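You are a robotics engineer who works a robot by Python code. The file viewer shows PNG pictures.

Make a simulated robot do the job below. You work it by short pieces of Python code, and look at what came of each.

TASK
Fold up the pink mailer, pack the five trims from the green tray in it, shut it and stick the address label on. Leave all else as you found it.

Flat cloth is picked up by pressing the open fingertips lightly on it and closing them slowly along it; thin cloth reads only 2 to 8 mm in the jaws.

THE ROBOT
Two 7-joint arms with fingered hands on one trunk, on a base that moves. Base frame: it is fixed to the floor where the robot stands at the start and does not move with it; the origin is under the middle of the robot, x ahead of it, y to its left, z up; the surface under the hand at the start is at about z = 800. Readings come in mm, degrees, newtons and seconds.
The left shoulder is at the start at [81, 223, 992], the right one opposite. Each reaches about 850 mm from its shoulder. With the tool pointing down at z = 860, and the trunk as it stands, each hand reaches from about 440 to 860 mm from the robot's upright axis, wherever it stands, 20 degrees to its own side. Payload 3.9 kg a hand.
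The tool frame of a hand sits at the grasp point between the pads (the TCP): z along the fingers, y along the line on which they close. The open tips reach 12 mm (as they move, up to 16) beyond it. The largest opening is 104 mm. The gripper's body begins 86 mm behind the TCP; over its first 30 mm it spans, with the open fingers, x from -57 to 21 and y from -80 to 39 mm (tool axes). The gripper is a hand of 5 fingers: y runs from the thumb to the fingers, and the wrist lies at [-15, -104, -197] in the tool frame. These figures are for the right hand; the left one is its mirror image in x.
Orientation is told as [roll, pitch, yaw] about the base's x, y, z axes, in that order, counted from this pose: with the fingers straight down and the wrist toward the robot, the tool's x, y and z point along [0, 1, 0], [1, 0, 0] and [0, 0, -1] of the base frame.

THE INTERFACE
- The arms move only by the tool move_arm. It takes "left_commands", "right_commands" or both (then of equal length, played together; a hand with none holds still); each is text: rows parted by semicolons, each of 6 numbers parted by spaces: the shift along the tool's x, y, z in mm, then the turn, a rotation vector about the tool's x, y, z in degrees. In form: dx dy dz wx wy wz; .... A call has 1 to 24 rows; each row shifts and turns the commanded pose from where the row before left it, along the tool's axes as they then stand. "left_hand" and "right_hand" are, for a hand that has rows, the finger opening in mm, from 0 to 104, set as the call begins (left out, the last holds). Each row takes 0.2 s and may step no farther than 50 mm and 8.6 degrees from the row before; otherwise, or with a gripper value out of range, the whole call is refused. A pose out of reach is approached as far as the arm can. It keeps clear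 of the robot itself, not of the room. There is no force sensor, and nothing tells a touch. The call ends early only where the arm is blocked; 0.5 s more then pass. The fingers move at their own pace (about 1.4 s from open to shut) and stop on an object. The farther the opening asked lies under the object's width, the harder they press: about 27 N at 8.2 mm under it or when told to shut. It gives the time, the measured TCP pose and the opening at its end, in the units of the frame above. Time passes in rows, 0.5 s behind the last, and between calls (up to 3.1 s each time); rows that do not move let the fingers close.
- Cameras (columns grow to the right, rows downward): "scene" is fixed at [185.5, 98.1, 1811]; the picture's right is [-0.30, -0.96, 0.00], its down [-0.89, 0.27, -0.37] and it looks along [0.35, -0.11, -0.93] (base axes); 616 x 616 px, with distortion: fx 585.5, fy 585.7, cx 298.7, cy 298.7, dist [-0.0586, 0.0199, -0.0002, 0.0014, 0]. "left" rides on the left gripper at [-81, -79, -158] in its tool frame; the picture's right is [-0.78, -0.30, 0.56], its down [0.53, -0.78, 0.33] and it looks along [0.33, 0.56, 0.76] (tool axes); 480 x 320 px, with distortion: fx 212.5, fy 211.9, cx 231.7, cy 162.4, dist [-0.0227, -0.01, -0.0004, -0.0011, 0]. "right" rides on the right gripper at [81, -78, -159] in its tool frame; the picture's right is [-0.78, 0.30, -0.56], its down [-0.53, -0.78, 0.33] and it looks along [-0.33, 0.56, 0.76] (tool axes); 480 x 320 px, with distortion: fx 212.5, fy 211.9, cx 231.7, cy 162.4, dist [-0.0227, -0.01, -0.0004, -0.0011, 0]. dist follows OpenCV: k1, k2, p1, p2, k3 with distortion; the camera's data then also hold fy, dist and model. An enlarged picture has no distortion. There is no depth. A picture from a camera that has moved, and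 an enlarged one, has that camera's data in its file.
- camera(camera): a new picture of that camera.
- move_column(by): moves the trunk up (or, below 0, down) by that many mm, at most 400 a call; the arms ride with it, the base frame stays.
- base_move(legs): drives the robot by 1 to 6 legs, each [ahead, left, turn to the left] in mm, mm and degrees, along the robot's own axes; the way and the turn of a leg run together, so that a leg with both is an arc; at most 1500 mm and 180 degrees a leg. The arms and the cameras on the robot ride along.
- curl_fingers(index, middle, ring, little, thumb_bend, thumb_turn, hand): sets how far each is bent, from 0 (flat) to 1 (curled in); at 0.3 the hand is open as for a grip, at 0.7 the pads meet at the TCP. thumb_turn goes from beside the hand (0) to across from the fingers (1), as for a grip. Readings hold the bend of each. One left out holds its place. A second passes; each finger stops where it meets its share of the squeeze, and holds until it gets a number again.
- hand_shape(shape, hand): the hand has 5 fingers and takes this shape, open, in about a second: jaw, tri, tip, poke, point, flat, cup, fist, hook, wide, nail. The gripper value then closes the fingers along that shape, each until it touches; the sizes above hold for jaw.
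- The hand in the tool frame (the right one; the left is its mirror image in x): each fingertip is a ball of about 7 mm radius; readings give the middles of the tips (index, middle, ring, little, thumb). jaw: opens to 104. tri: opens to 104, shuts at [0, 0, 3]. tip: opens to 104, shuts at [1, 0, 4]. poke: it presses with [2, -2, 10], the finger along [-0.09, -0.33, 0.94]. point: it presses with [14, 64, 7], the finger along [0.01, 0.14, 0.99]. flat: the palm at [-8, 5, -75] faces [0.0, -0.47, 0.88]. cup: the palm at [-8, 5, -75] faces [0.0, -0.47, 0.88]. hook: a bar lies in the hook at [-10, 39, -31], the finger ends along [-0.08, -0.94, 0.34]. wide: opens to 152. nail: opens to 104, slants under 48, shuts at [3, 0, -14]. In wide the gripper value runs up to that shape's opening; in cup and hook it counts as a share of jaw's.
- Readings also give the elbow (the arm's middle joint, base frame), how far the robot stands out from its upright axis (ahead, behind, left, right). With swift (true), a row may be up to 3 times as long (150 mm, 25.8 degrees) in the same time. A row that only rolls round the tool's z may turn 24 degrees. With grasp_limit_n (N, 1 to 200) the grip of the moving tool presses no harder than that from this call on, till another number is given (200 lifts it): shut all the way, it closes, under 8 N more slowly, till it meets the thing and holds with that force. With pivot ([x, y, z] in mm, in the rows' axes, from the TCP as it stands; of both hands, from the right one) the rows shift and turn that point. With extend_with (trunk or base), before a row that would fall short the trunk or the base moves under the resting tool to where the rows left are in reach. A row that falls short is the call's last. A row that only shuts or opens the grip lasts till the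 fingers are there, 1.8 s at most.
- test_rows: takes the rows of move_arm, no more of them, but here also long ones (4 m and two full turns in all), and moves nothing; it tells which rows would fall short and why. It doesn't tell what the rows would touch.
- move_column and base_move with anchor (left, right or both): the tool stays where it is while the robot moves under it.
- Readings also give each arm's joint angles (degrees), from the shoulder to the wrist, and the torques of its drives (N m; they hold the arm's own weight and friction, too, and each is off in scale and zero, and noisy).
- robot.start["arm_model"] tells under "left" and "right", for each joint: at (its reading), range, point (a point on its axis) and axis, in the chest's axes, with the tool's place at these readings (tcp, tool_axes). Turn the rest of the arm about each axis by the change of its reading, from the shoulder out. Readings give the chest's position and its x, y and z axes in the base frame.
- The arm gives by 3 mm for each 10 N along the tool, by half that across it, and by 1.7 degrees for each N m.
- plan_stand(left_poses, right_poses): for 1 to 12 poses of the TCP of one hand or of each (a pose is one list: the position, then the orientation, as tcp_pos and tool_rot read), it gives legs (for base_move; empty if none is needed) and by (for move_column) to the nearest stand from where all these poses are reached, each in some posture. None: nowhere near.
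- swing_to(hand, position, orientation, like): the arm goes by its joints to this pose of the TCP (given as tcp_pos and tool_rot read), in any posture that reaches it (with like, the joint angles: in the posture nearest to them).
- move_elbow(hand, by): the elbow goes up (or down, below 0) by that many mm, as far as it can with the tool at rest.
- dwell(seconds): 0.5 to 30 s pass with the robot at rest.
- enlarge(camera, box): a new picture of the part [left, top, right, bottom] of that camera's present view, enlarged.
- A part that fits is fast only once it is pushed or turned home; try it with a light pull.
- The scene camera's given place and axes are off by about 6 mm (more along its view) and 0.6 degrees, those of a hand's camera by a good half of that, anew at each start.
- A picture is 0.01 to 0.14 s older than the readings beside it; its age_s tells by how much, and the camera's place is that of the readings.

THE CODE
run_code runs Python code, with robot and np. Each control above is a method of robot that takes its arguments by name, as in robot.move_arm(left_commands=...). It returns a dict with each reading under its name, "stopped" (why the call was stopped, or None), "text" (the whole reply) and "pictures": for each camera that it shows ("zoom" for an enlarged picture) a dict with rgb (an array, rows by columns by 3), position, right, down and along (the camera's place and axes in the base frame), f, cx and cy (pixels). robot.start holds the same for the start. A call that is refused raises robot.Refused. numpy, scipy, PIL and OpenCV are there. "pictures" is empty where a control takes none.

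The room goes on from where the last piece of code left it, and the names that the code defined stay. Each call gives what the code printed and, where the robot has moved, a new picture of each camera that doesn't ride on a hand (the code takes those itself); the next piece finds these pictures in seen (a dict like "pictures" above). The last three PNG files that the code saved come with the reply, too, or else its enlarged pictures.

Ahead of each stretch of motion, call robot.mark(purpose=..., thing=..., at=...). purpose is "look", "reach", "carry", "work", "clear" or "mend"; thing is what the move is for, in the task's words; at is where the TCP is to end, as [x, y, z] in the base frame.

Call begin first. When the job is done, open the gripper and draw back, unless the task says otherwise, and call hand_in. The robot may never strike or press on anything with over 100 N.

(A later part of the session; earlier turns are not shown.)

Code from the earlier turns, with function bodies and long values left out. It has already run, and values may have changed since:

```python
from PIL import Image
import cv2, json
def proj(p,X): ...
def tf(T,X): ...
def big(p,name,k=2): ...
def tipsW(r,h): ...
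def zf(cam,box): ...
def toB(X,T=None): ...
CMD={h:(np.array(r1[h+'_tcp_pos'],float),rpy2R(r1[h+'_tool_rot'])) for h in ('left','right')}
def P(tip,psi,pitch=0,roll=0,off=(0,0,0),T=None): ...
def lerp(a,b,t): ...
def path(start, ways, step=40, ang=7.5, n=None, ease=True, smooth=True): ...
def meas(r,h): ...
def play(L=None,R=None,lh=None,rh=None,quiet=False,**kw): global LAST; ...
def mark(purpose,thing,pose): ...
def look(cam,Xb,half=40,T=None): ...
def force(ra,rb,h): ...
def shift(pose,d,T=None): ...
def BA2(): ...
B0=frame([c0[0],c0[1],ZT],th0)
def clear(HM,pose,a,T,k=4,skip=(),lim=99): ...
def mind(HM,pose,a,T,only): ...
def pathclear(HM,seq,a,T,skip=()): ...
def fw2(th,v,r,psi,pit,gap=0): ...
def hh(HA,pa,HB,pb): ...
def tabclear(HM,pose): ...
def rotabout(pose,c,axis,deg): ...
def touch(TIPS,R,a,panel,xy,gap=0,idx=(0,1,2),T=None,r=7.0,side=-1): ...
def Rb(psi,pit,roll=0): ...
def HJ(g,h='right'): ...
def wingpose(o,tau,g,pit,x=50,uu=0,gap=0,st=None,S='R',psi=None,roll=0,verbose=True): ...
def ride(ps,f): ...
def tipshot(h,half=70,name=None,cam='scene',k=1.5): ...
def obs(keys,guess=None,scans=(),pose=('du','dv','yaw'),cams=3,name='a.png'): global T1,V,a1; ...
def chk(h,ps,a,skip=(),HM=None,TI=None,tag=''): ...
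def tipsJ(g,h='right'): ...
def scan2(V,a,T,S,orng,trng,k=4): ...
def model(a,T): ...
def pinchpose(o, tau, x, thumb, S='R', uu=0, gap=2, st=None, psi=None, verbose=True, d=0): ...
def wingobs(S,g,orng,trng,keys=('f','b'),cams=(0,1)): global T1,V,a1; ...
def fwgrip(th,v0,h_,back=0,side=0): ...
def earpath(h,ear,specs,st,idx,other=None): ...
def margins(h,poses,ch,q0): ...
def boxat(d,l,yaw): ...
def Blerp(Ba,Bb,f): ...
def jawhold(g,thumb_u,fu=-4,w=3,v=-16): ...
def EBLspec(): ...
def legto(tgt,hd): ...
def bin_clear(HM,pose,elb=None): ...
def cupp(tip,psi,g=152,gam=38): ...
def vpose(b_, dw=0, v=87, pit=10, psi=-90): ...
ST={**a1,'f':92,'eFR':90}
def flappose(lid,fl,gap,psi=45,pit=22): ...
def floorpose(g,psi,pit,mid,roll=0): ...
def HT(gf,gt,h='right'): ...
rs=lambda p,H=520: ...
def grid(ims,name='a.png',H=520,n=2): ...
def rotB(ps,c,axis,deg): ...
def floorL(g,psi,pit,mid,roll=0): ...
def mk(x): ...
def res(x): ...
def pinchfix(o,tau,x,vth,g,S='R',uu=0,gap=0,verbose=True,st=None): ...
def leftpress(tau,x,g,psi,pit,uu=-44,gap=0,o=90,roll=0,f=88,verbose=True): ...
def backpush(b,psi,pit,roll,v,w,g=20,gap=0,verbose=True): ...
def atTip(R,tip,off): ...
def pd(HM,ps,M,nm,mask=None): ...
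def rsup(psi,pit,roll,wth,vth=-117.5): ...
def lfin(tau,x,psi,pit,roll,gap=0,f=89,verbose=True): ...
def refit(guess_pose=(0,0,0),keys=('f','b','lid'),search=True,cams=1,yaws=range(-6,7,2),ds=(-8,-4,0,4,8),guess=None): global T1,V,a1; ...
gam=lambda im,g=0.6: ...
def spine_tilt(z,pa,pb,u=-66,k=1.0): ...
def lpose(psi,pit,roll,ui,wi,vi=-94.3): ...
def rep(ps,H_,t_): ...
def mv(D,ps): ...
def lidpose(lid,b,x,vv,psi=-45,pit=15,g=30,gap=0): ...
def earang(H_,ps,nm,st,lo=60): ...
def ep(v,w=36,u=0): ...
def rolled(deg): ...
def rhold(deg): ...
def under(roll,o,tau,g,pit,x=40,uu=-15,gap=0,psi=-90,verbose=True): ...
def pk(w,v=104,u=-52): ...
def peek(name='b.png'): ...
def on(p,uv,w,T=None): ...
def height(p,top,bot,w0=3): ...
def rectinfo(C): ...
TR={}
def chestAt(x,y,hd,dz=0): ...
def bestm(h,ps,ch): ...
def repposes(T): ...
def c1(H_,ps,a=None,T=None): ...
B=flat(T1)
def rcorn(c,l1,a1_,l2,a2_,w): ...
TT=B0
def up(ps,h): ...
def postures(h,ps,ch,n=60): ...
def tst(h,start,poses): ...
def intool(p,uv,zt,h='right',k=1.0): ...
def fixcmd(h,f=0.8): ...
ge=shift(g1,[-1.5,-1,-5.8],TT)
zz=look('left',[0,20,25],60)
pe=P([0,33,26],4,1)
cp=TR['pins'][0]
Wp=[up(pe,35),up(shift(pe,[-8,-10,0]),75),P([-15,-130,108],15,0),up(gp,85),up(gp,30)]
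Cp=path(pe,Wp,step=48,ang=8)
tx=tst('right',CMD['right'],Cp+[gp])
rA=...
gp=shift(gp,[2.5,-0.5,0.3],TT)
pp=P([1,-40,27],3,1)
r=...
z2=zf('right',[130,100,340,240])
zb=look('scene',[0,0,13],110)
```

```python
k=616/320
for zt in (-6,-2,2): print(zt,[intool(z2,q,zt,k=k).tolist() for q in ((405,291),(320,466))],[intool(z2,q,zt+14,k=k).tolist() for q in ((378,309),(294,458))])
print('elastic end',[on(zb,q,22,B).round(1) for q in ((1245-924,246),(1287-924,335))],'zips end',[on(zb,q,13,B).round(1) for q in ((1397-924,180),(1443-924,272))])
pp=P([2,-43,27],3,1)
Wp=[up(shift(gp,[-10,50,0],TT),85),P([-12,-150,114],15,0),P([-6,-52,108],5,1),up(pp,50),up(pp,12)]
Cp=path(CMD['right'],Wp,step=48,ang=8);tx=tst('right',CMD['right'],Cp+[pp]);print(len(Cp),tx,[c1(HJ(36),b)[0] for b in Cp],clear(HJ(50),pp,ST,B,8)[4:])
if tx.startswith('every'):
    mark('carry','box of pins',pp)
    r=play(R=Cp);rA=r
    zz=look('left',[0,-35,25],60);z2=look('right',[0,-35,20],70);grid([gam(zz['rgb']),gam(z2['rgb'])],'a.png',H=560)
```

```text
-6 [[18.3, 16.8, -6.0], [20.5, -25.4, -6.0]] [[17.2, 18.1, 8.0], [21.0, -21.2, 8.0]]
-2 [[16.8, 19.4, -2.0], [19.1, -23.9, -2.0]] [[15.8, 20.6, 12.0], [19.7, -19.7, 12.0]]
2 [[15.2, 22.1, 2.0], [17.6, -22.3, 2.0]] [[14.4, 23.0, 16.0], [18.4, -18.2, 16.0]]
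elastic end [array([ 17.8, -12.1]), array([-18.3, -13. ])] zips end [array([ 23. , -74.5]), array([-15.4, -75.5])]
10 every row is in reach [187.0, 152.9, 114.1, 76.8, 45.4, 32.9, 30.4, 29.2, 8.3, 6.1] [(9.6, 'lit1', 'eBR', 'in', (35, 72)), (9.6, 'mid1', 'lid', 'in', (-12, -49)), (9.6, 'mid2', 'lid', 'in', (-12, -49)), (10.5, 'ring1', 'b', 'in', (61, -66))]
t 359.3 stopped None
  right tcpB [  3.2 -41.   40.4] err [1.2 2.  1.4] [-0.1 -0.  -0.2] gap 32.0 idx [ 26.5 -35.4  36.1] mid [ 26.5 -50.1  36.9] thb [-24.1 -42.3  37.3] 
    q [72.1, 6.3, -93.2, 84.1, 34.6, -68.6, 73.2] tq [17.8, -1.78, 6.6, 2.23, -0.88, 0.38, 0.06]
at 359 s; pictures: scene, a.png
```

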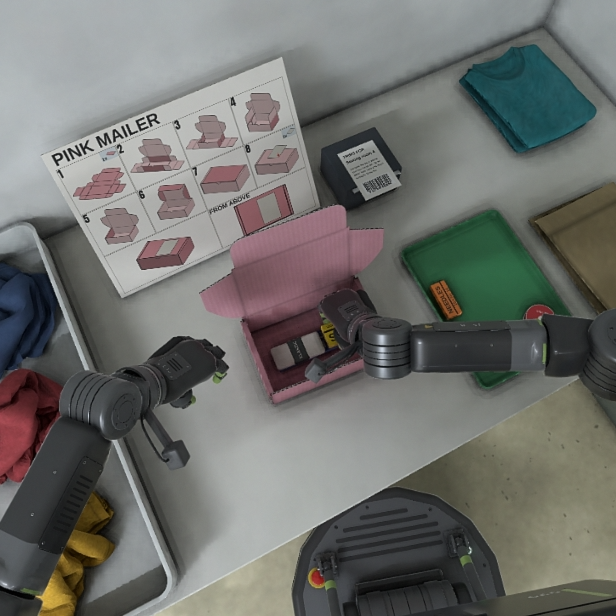

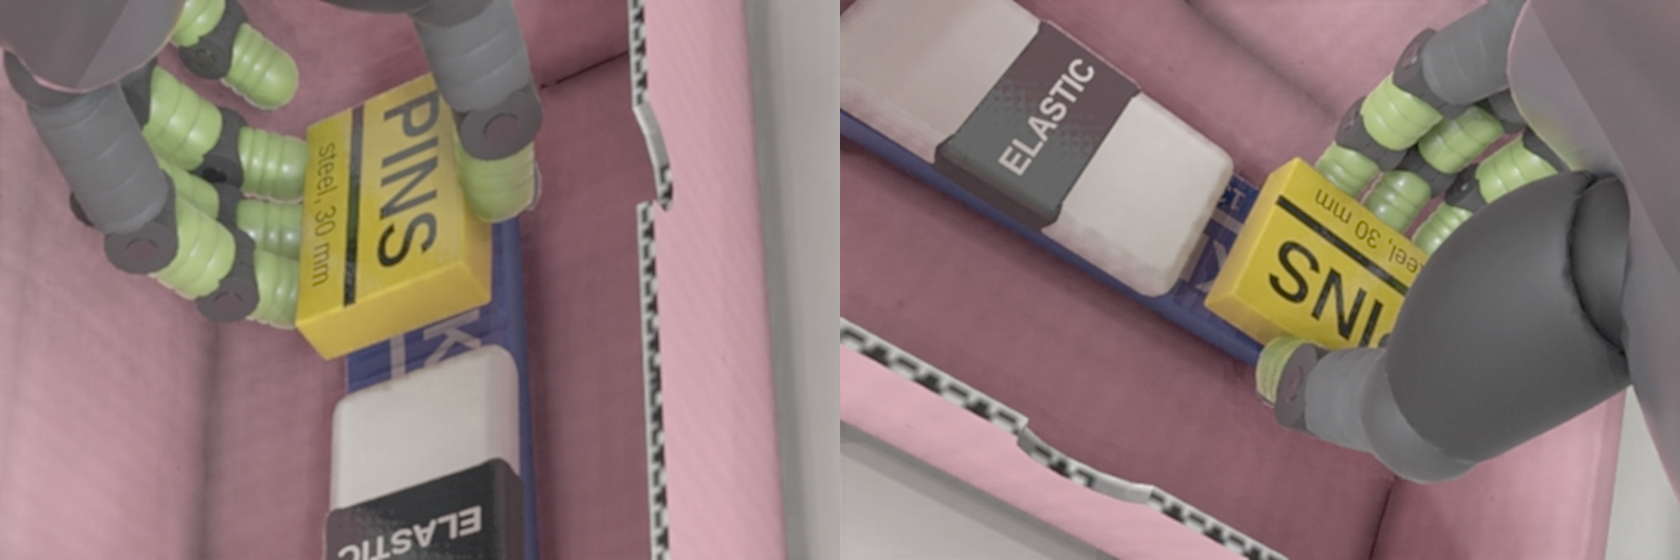

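```python
pp=P([2,-40.5,24.5],3,1)
mark('carry','box of pins',pp)
r=play(R=[up(pp,5),pp],quiet=True);print(force(rA,r,'right'))
r=play(R=[pp,pp,pp],rh=49,quiet=True);print(r['right_finger_gap'])
cr=np.array([-29.2,-436.2]);PSR=8;ex=np.array([-np.sin(np.radians(PSR)),np.cos(np.radians(PSR))])
gr=P([*(cr+2.5*ex+[1.5,0]),14.5],PSR,0,T=TT)
Wp=[up(shift(pp,[-1,1,0]),35),up(shift(pp,[-12,-5,0]),75),P([-40,-160,108],8,0),up(gr,85),up(gr,30)]
Cp=path(pp,Wp,step=48,ang=8);tx=tst('right',CMD['right'],Cp+[gr]);print(len(Cp),tx,[c1(HJ(49 if i<3 else 72),b)[0] for i,b in enumerate(Cp)])
if tx.startswith('every'):
    mark('reach','reel of bias tape',gr)
    r=play(R=Cp[:3],quiet=True);r=play(R=Cp[3:],rh=72);rA=r
    zr=look('right',[*cr,12],60,T=B0);im=gam(zr['rgb']).copy();k=2;im=cv2.resize(im,None,fx=k,fy=k,interpolation=cv2.INTER_CUBIC)
    for uv in proj(zr,tf(B0,[[*cr,16.5]])): cv2.circle(im,tuple(int(x) for x in (uv+0.5)*k),3,(255,0,255),-1)
    grid([im,gam(look('scene',[0,0,13],110)['rgb'])],'a.png',H=616);print(toB(tipsW(r,'right'),B0))
```

```text
[1.8 0.1 3.5]
48.3
11 every row is in reach [9.6, 26.6, 22.9, 34.7, 70.3, 106.8, 146.6, 189.6, 234.0, 257.1, 259.7]
t 365.6 stopped None
  right tcpB [-112.7 -395.    40. ] err [-2.4  1.4 -4.5] [ 0.1 -0.2 -0.1] gap 72.3 idx [ -72.9 -380.4   36.8] mid [ -67.5 -397.2   36.4] thb [-155.9 -404.    36.5] 
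    q [71.9, 66.3, -94.4, 107.4, 56.3, -37.1, 30.5] tq [13.34, 2.12, 7.1, 1.54, -0.19, 0.74, 0.0]
[[  10.4 -420.5   36.8]
 [  14.6 -437.7   36.4]
 [  15.8 -454.3   38.9]
 [  20.3 -468.1   53.1]
 [ -74.1 -438.1   36.5]]
at 366 s; pictures: scene, a.png
```

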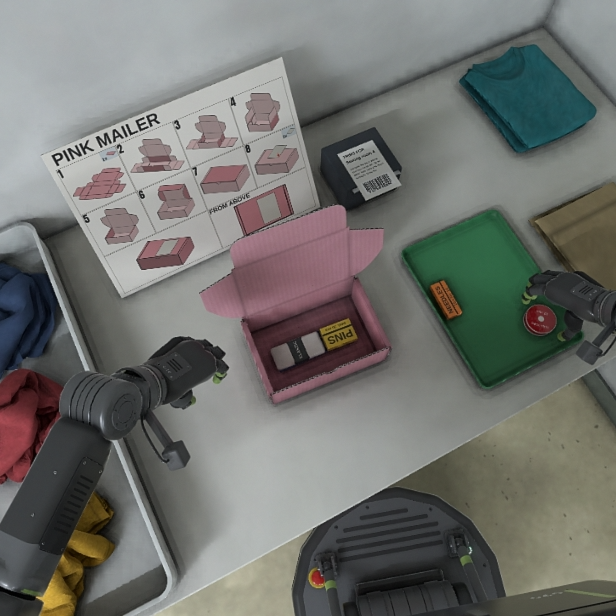

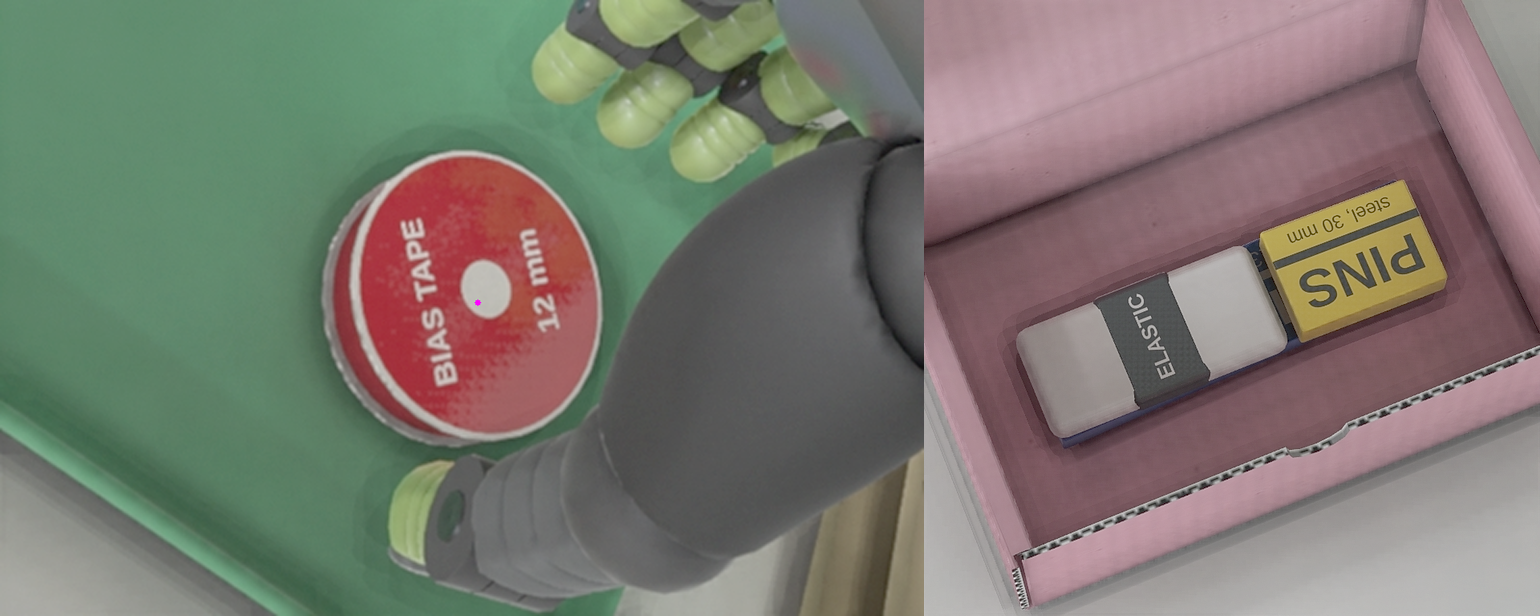

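```python
kk=616/320;print([intool(zr,(486,289),zt,k=kk) for zt in (25,27,29)])
c=intool(zr,(486,289),27,k=kk);dxy=CMD['right'][1]@np.array([c[0]+2.5,c[1]+0.5,0])
gr=(gr[0]+dxy+[0,0,1.0],gr[1]);print(dxy)
mark('reach','reel of bias tape',gr)
r=play(R=path(CMD['right'],[gr],step=18),quiet=True);F=force(rA,r,'right');print(F,toB(tipsW(r,'right'),B0)[[0,1,4]])
if F[2]<1 and toB(tipsW(r,'right'),B0)[1,2]>11.5: gr=up(gr,-1.5)
r=play(R=[gr]*6,rh=0,quiet=True);print(force(rA,r,'right'),r['right_finger_gap'],r['right_fingertips'])
pr=P([1,30,38],3,1)
mark('carry','reel of bias tape',pr)
if 40<r['right_finger_gap']<58: r=play(R=[up(gr,3),up(gr,14),up(shift(gr,[3,8,0],TT),38)])
z2=zf('right',[130,100,340,240]);big({'rgb':gam(z2['rgb'])},'a.png',2)
```

```text
[array([-5.8,  4.6, 25. ]), array([-6.7,  5.6, 27. ]), array([-7.6,  6.5, 29. ])]
[ 7.1 -2.2  0. ]
[-0.4  0.2  3.6] [[  18.6 -424.2   11.2]
 [  21.2 -441.1   10.2]
 [ -65.9 -441.6   10.6]]
[2.1 0.3 2.5] 48.6 [[6.4, 30.3, 4.2], [-11.0, 26.6, 3.8], [-28.4, 21.6, 1.0], [-41.7, 23.3, -11.5], [-0.3, -38.5, 2.7]]
t 369.5 stopped None
  right tcpB [-104.2 -389.5   52.2] err [-3.2  1.5 -1.3] [ 0.1 -0.2 -0.1] gap 43.8 idx [ -77.5 -377.    48.7] mid [ -75.9 -394.7   48.5] thb [-138.3 -397.6   49.4] 
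    q [72.6, 65.2, -92.7, 107.2, 57.7, -39.3, 29.9] tq [13.84, 2.77, 7.4, 1.99, -0.15, 0.71, 0.0]
at 370 s; pictures: scene, a.png
```

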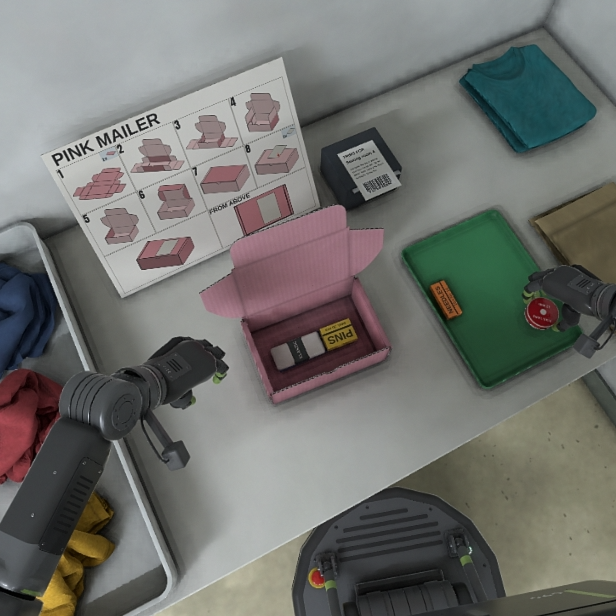

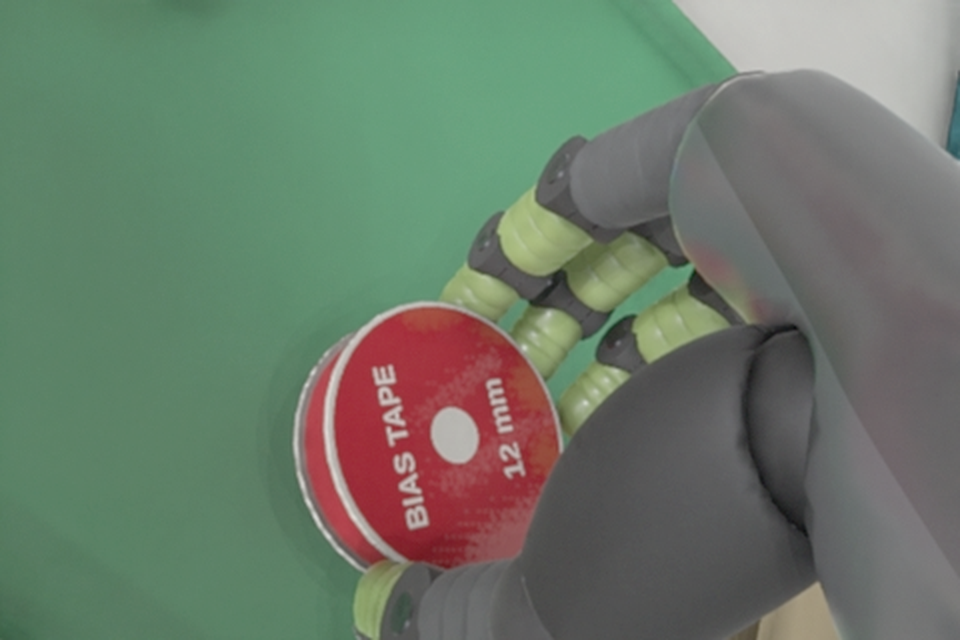

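```python
c=intool(z2,(455,435),-3,k=2);print(c,r['right_fingertips'])
pr=P([0-c[1],31-c[0],38],2,0)
Wp=[up(shift(gr,[10,60,0],TT),88),P([-40,-150,118],4,0),P([-6,15,112],3,1),up(pr,45),up(pr,10)]
Cp=path(CMD['right'],Wp,step=46,ang=8);tx=tst('right',CMD['right'],Cp+[pr]);print(len(Cp),tx,[c1(HJ(46),b)[0] for b in Cp],clear(HJ(62),pr,ST,B,2))
if tx.startswith('every'):
    mark('carry','reel of bias tape',pr)
    r=play(R=Cp);rA=r
    zz=look('left',[0,25,35],60);z2=look('right',[0,35,30],70);grid([gam(zz['rgb']),gam(z2['rgb'])],'a.png',H=560)
```

```text
[ 0.5 -1.2 -3. ] [[6.6, 28.7, 3.6], [-11.0, 26.6, 3.8], [-28.7, 21.0, 1.2], [-41.7, 23.3, -11.5], [-0.8, -35.0, 2.7]]
12 every row is in reach [233.1, 201.3, 162.6, 125.2, 89.6, 55.9, 36.6, 37.9, 39.8, 29.4, 13.9, 10.2] [(5.5, 'mid1', 'b', 'in', (70, 22)), (5.5, 'mid1', 'lid', 'in', (0, 22))]
t 373.2 stopped None
  right tcpB [ 1.3 33.1 46. ] err [ 0.1  2.6 -2. ] [-0.1 -0.3  0.1] gap 43.7 idx [29.8 40.7 42.5] mid [28.3 23.1 42.4] thb [-33.6  31.   43.1] 
    q [72.4, -6.0, -93.6, 74.5, 35.7, -71.1, 75.6] tq [17.14, -2.47, 6.27, 2.45, -0.84, 0.22, -0.01]
at 373 s; pictures: scene, a.png
```

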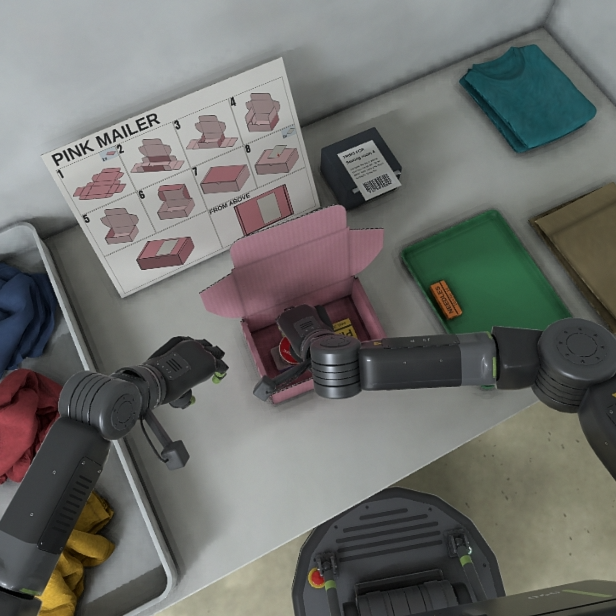

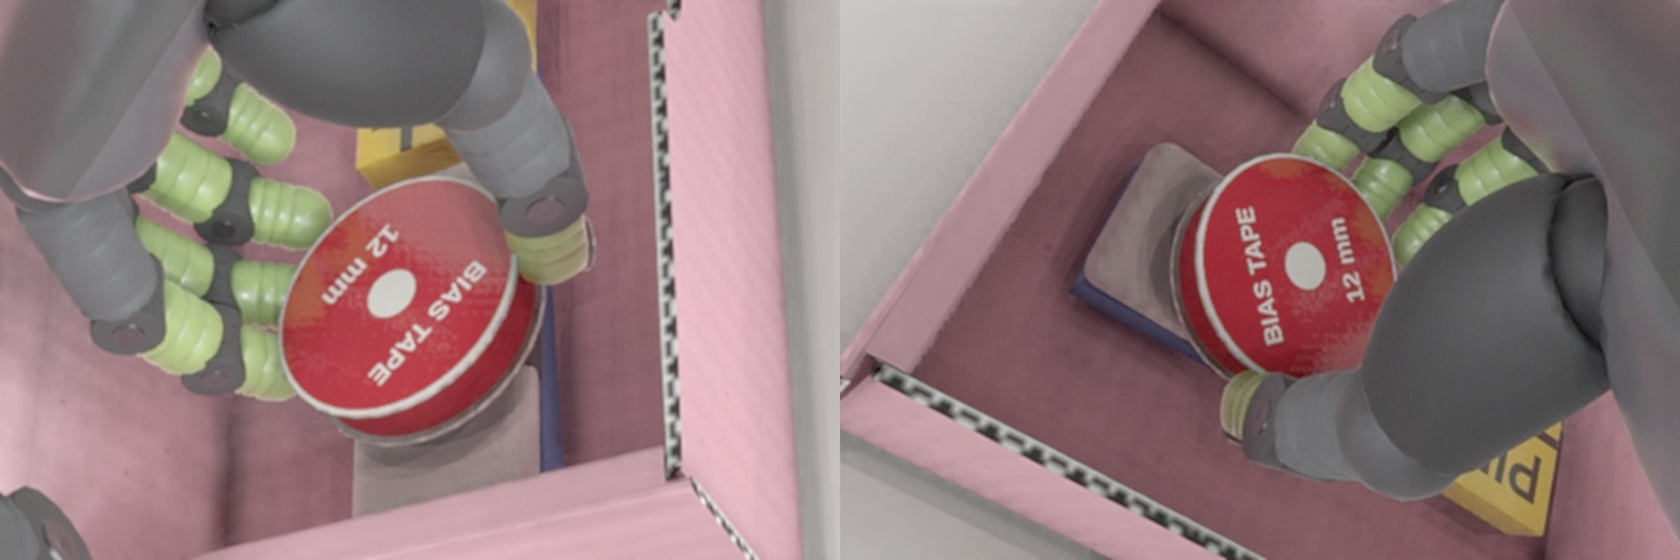

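```python
pr=P([0,48,38],2,0)
mark('carry','reel of bias tape',pr)
r=play(R=[shift(pr,[0,-6,8]),up(pr,3),pr],quiet=True);F=force(rA,r,'right');print(F,toB(meas(r,'right')[0]))
if F[2]<1.5: pr=up(pr,-1.5)
r=play(R=[pr,pr,pr],rh=64,quiet=True);print(r['right_finger_gap'])
cn_=TR['needles'][0];gn=P([cn_[0]+2,cn_[1]+0.5,14.5],-3,0,T=TT)
Wp=[up(shift(pr,[-1,0,0]),30),up(shift(pr,[-14,-12,0]),68),P([-30,-130,112],2,0),up(gn,80),up(gn,30)]
Cp=path(pr,Wp,step=48,ang=8);tx=tst('right',CMD['right'],Cp+[gn]);print(len(Cp),tx,[c1(HJ(64 if i<3 else 86),b)[0] for i,b in enumerate(Cp)])
if tx.startswith('every'):
    mark('reach','pack of needles',gn)
    r=play(R=Cp[:3],quiet=True);r=play(R=Cp[3:],rh=86);rA=r
    zr=look('right',[*cn_,12],60,T=B0);im=gam(zr['rgb']).copy();k=2;im=cv2.resize(im,None,fx=k,fy=k,interpolation=cv2.INTER_CUBIC)
    for uv in proj(zr,tf(B0,rcorn(*TR['needles'],16.2))): cv2.circle(im,tuple(int(x) for x in (uv+0.5)*k),3,(255,0,255),-1)
    zb=look('scene',[0,0,13],110);grid([im,gam(zb['rgb'])],'a.png',H=640);print(toB(tipsW(r,'right'),B0))
```

```text
[-0.  -0.6  0.8] [-1.7 47.3 37.5]
65.0
10 every row is in reach [12.6, 25.0, 29.2, 30.4, 30.1, 35.7, 45.7, 73.1, 94.8, 100.2]
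t 378.1 stopped None
  right tcpB [  -7.7 -257.7   45.7] err [ 1.3 -0.9  1.2] [ 0.1 -0.2 -0.1] gap 87.3 idx [  42.8 -249.9   41.7] mid [  42.3 -268.2   41.3] thb [ -58.7 -259.9   42.2] 
    q [69.4, 37.1, -86.3, 96.1, 40.8, -58.2, 56.6] tq [17.05, 0.42, 7.09, 2.33, -0.67, 0.44, 0.07]
[[ 135.2 -298.8   41.7]
 [ 133.4 -317.    41.3]
 [ 132.4 -333.8   46. ]
 [ 129.7 -347.    59.6]
 [  33.3 -301.3   42.2]]
at 378 s; pictures: scene, a.png
```

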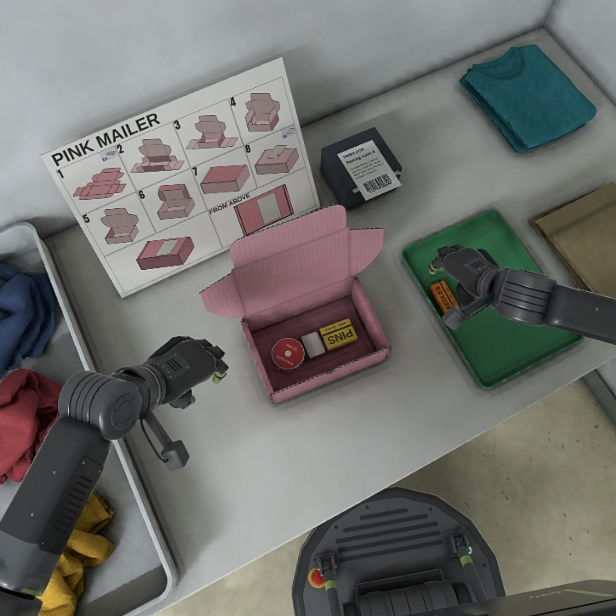

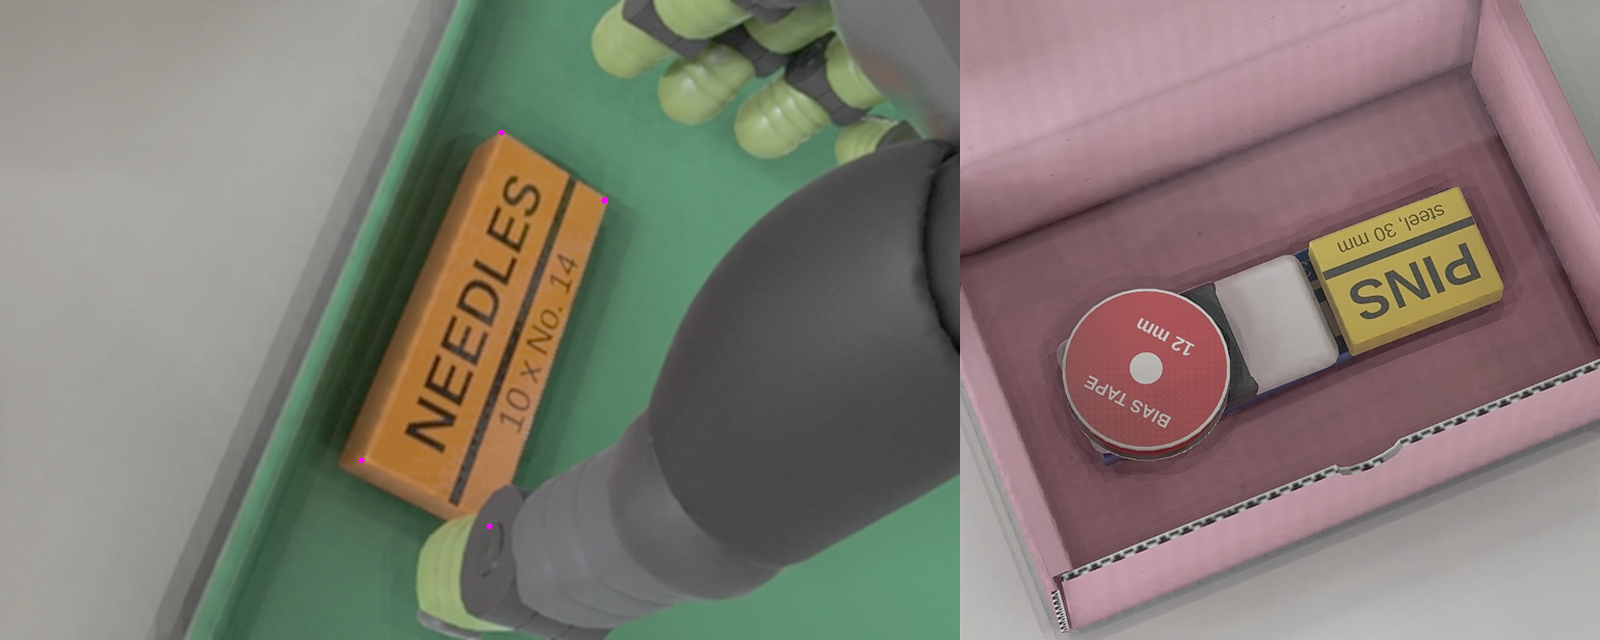

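```python
gn=shift(gn,[-2.3,2.6,-0.3],TT)
mark('reach','pack of needles',gn)
r=play(R=path(CMD['right'],[gn],step=18),quiet=True);F=force(rA,r,'right');print(F,toB(tipsW(r,'right'),B0)[[0,1,4]])
if F[2]<1 and toB(tipsW(r,'right'),B0)[1,2]>11.5: gn=up(gn,-1.5)
r=play(R=[gn]*6,rh=0,quiet=True);print(force(rA,r,'right'),r['right_finger_gap'],r['right_fingertips'])
pn=P([3,-35,40],88,0)
mark('carry','pack of needles',pn)
if 55<r['right_finger_gap']<72: r=play(R=[up(gn,3),up(gn,14),up(shift(gn,[0,2,0],TT),38)]);print(r['right_fingertips'])
z2=zf('right',[130,100,340,260]);big({'rgb':gam(z2['rgb'])},'a.png',2)
print('reel',on(zb,((1146-960)*616/640,368*616/640),38,B),'pins',rectinfo([on(zb,((x-960)*616/640,y*616/640),27,B) for x,y in ((1310,241),(1461,187),(1503,287),(1351,342))]))
```

```text
[ 1.1 -0.4  0.1] [[ 131.5 -295.7   11.2]
 [ 129.7 -313.9   10.7]
 [  29.6 -297.9   11.3]]
[ 0.9 -0.  -0.6] 63.7 [[5.8, 40.4, 3.4], [-10.6, 39.5, 4.0], [-27.9, 34.1, -0.2], [-42.4, 35.2, -11.8], [-0.2, -39.1, 3.2]]
t 382.4 stopped None
  right tcpB [ -11.6 -252.7   51.5] err [ 0.  -0.3 -0.7] [ 0.  -0.3 -0.2] gap 63.7 idx [  28.7 -246.2   48.3] mid [  28.1 -262.6   47.7] thb [ -50.6 -253.6   48.1] 
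    q [70.5, 37.5, -86.6, 98.2, 40.8, -59.7, 57.9] tq [16.9, 0.25, 7.26, 2.04, -0.7, 0.58, -0.03]
[[5.8, 40.4, 3.4], [-10.6, 39.5, 4.0], [-27.9, 34.1, -0.2], [-42.4, 35.2, -11.8], [-0.2, -39.1, 3.2]]
reel [-4.9 51.1] pins (array([ -1. , -45.9]), np.float64(55.8), np.float64(-91.6), np.float64(38.5), np.float64(178.0))
at 382 s; pictures: scene, a.png
```

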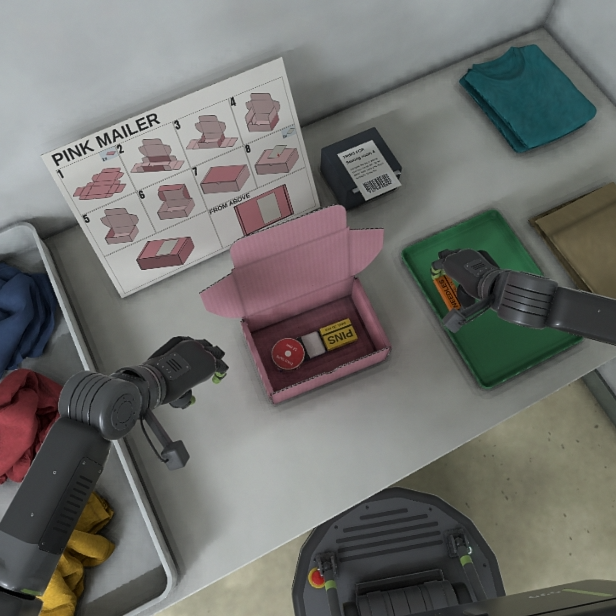

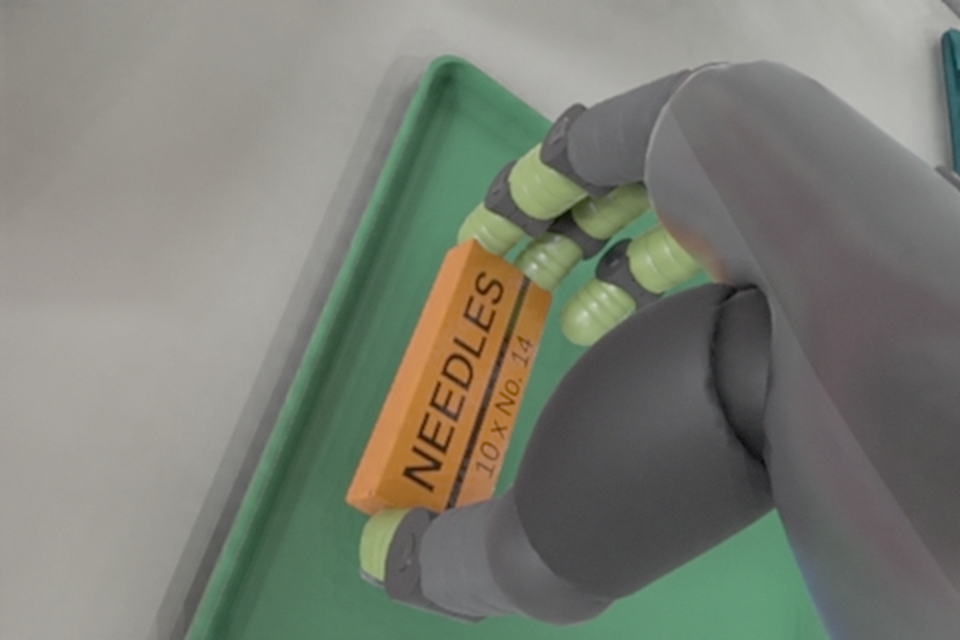

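```python
pn=P([-5,-35,40],86,0)
Wp=[up(lerp(CMD['right'],pn,0.15),45),P([-15,-120,112],55,-4),P([-8,-45,110],80,-2),up(pn,42),up(pn,10)]
Cp=path(CMD['right'],Wp,step=46,ang=8.3);tx=tst('right',CMD['right'],Cp+[pn]);print(len(Cp),tx,[c1(HJ(66),b)[0] for b in Cp],clear(HJ(80),pn,ST,B,3))
if tx.startswith('every'):
    mark('carry','pack of needles',pn)
    r=play(R=Cp);rA=r
    zz=look('left',[0,-25,35],70);z2=look('right',[0,-25,30],70);grid([gam(zz['rgb']),gam(z2['rgb'])],'a.png',H=560)
```

```text
12 every row is in reach [77.3, 53.7, 35.6, 28.2, 24.2, 26.3, 29.5, 33.9, 32.8, 28.9, 15.1, 8.2] [(4.8, 'th2', 'iR', 'out', (5, -10)), (4.8, 'th3', 'iR', 'out', (5, -10)), (5.7, 'th2', 'sR', 'in', (22, -10))]
t 385.3 stopped None
  right tcpB [ -5.9 -34.7  47.9] err [-0.9  0.3 -2.1] [-0.2 -0.1 -0.4] gap 63.6 idx [-8.6  6.  44.3] mid [ 7.7  3.8 43.8] thb [ -8.7 -73.8  44.8] 
    q [71.7, 5.2, -82.1, 59.8, 98.8, -60.2, -53.7] tq [19.89, -1.48, 6.04, 2.98, 0.49, 0.64, 0.07]
at 385 s; pictures: scene, a.png
```

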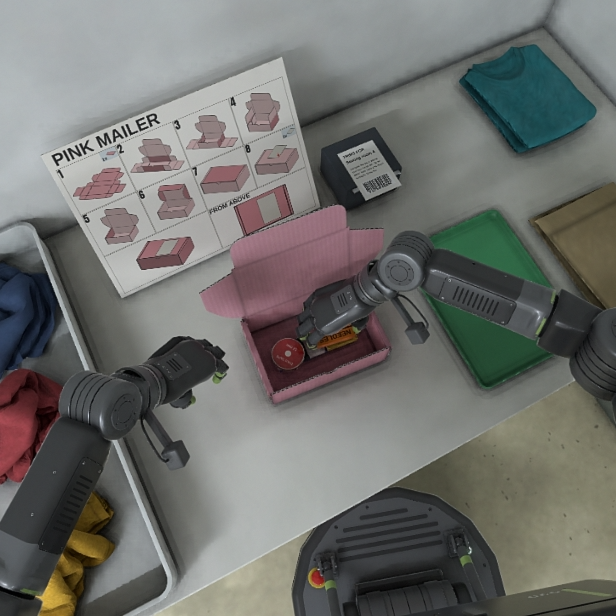

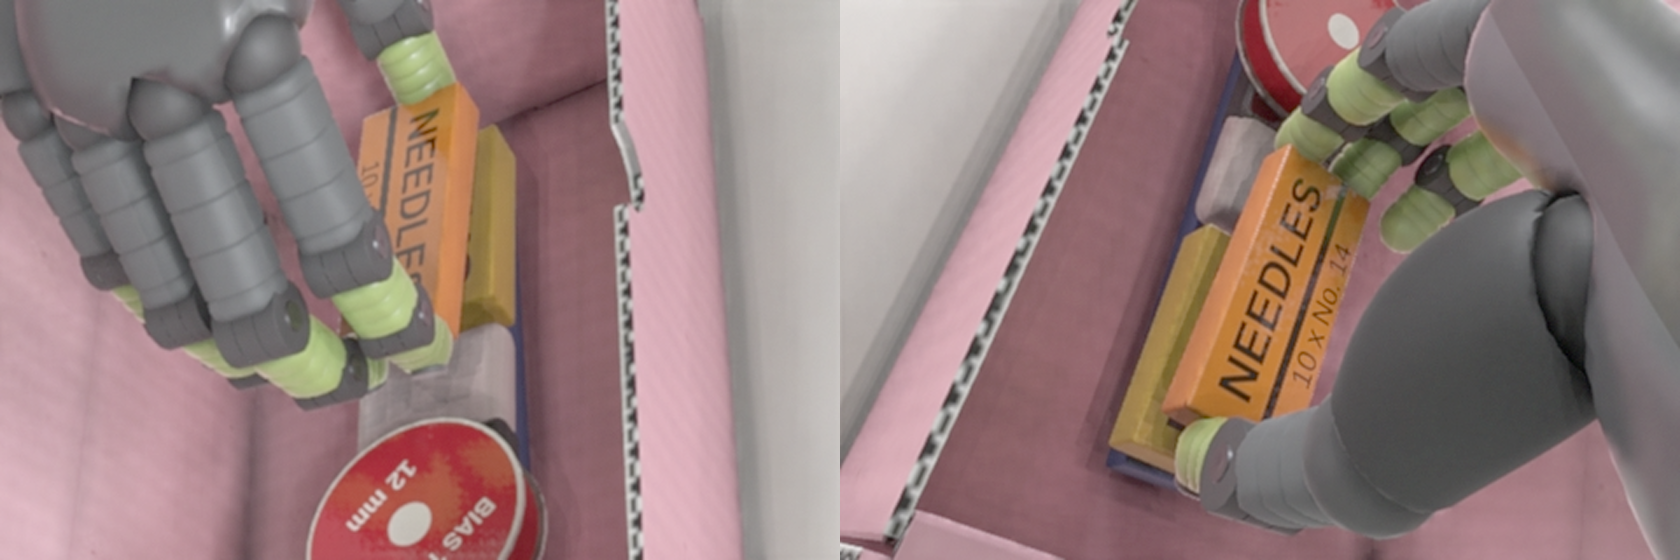

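```python
pn=P([-4,-36,40.5],88,0)
mark('carry','pack of needles',pn)
r=play(R=[up(pn,3),pn],quiet=True);F=force(rA,r,'right');print(F,toB(meas(r,'right')[0]))
if F[2]<1.5: pn=up(pn,-1.5)
r=play(R=[pn,pn,pn],rh=78,quiet=True);print(r['right_finger_gap'])
out=up(shift(pn,[-4,0,0]),62)
mark('clear','pack of needles',out)
r=play(R=path(pn,[out],step=28))
refit(keys=('lid','b','f'),yaws=range(-2,3,2),ds=(-2,0,2))
zz=look('left',[0,0,35],110);z2=look('right',[0,0,30],110);grid([gam(zz['rgb']),gam(z2['rgb'])],'b.png',H=560)
```

```text
[ 0.4 -0.5  1. ] [ -4.8 -36.9  39. ]
78.8
t 388.3 stopped None
  right tcpB [ -7.3 -37.5  99.6] err [ 0.7 -1.5 -1.4] [-0.3 -0.2 -0.3] gap 78.6 idx [-11.2   9.4  95.3] mid [ 5.3  8.7 94.8] thb [ -9.5 -84.6  97.3] 
    q [76.4, 6.7, -80.8, 63.7, 101.0, -64.4, -51.3] tq [20.13, -1.61, 6.49, 2.24, 0.69, 0.46, 0.05]
{'du': -0.3, 'dv': 0.2, 'yaw': 0.0, 'lid': -7.3, 'b': 84.8, 'f': 90.5} inl 0.6
pose in B [-0.3  0.2  2.2] [0. 0. 0.]
at 388 s; pictures: scene, a.png, b.png
```

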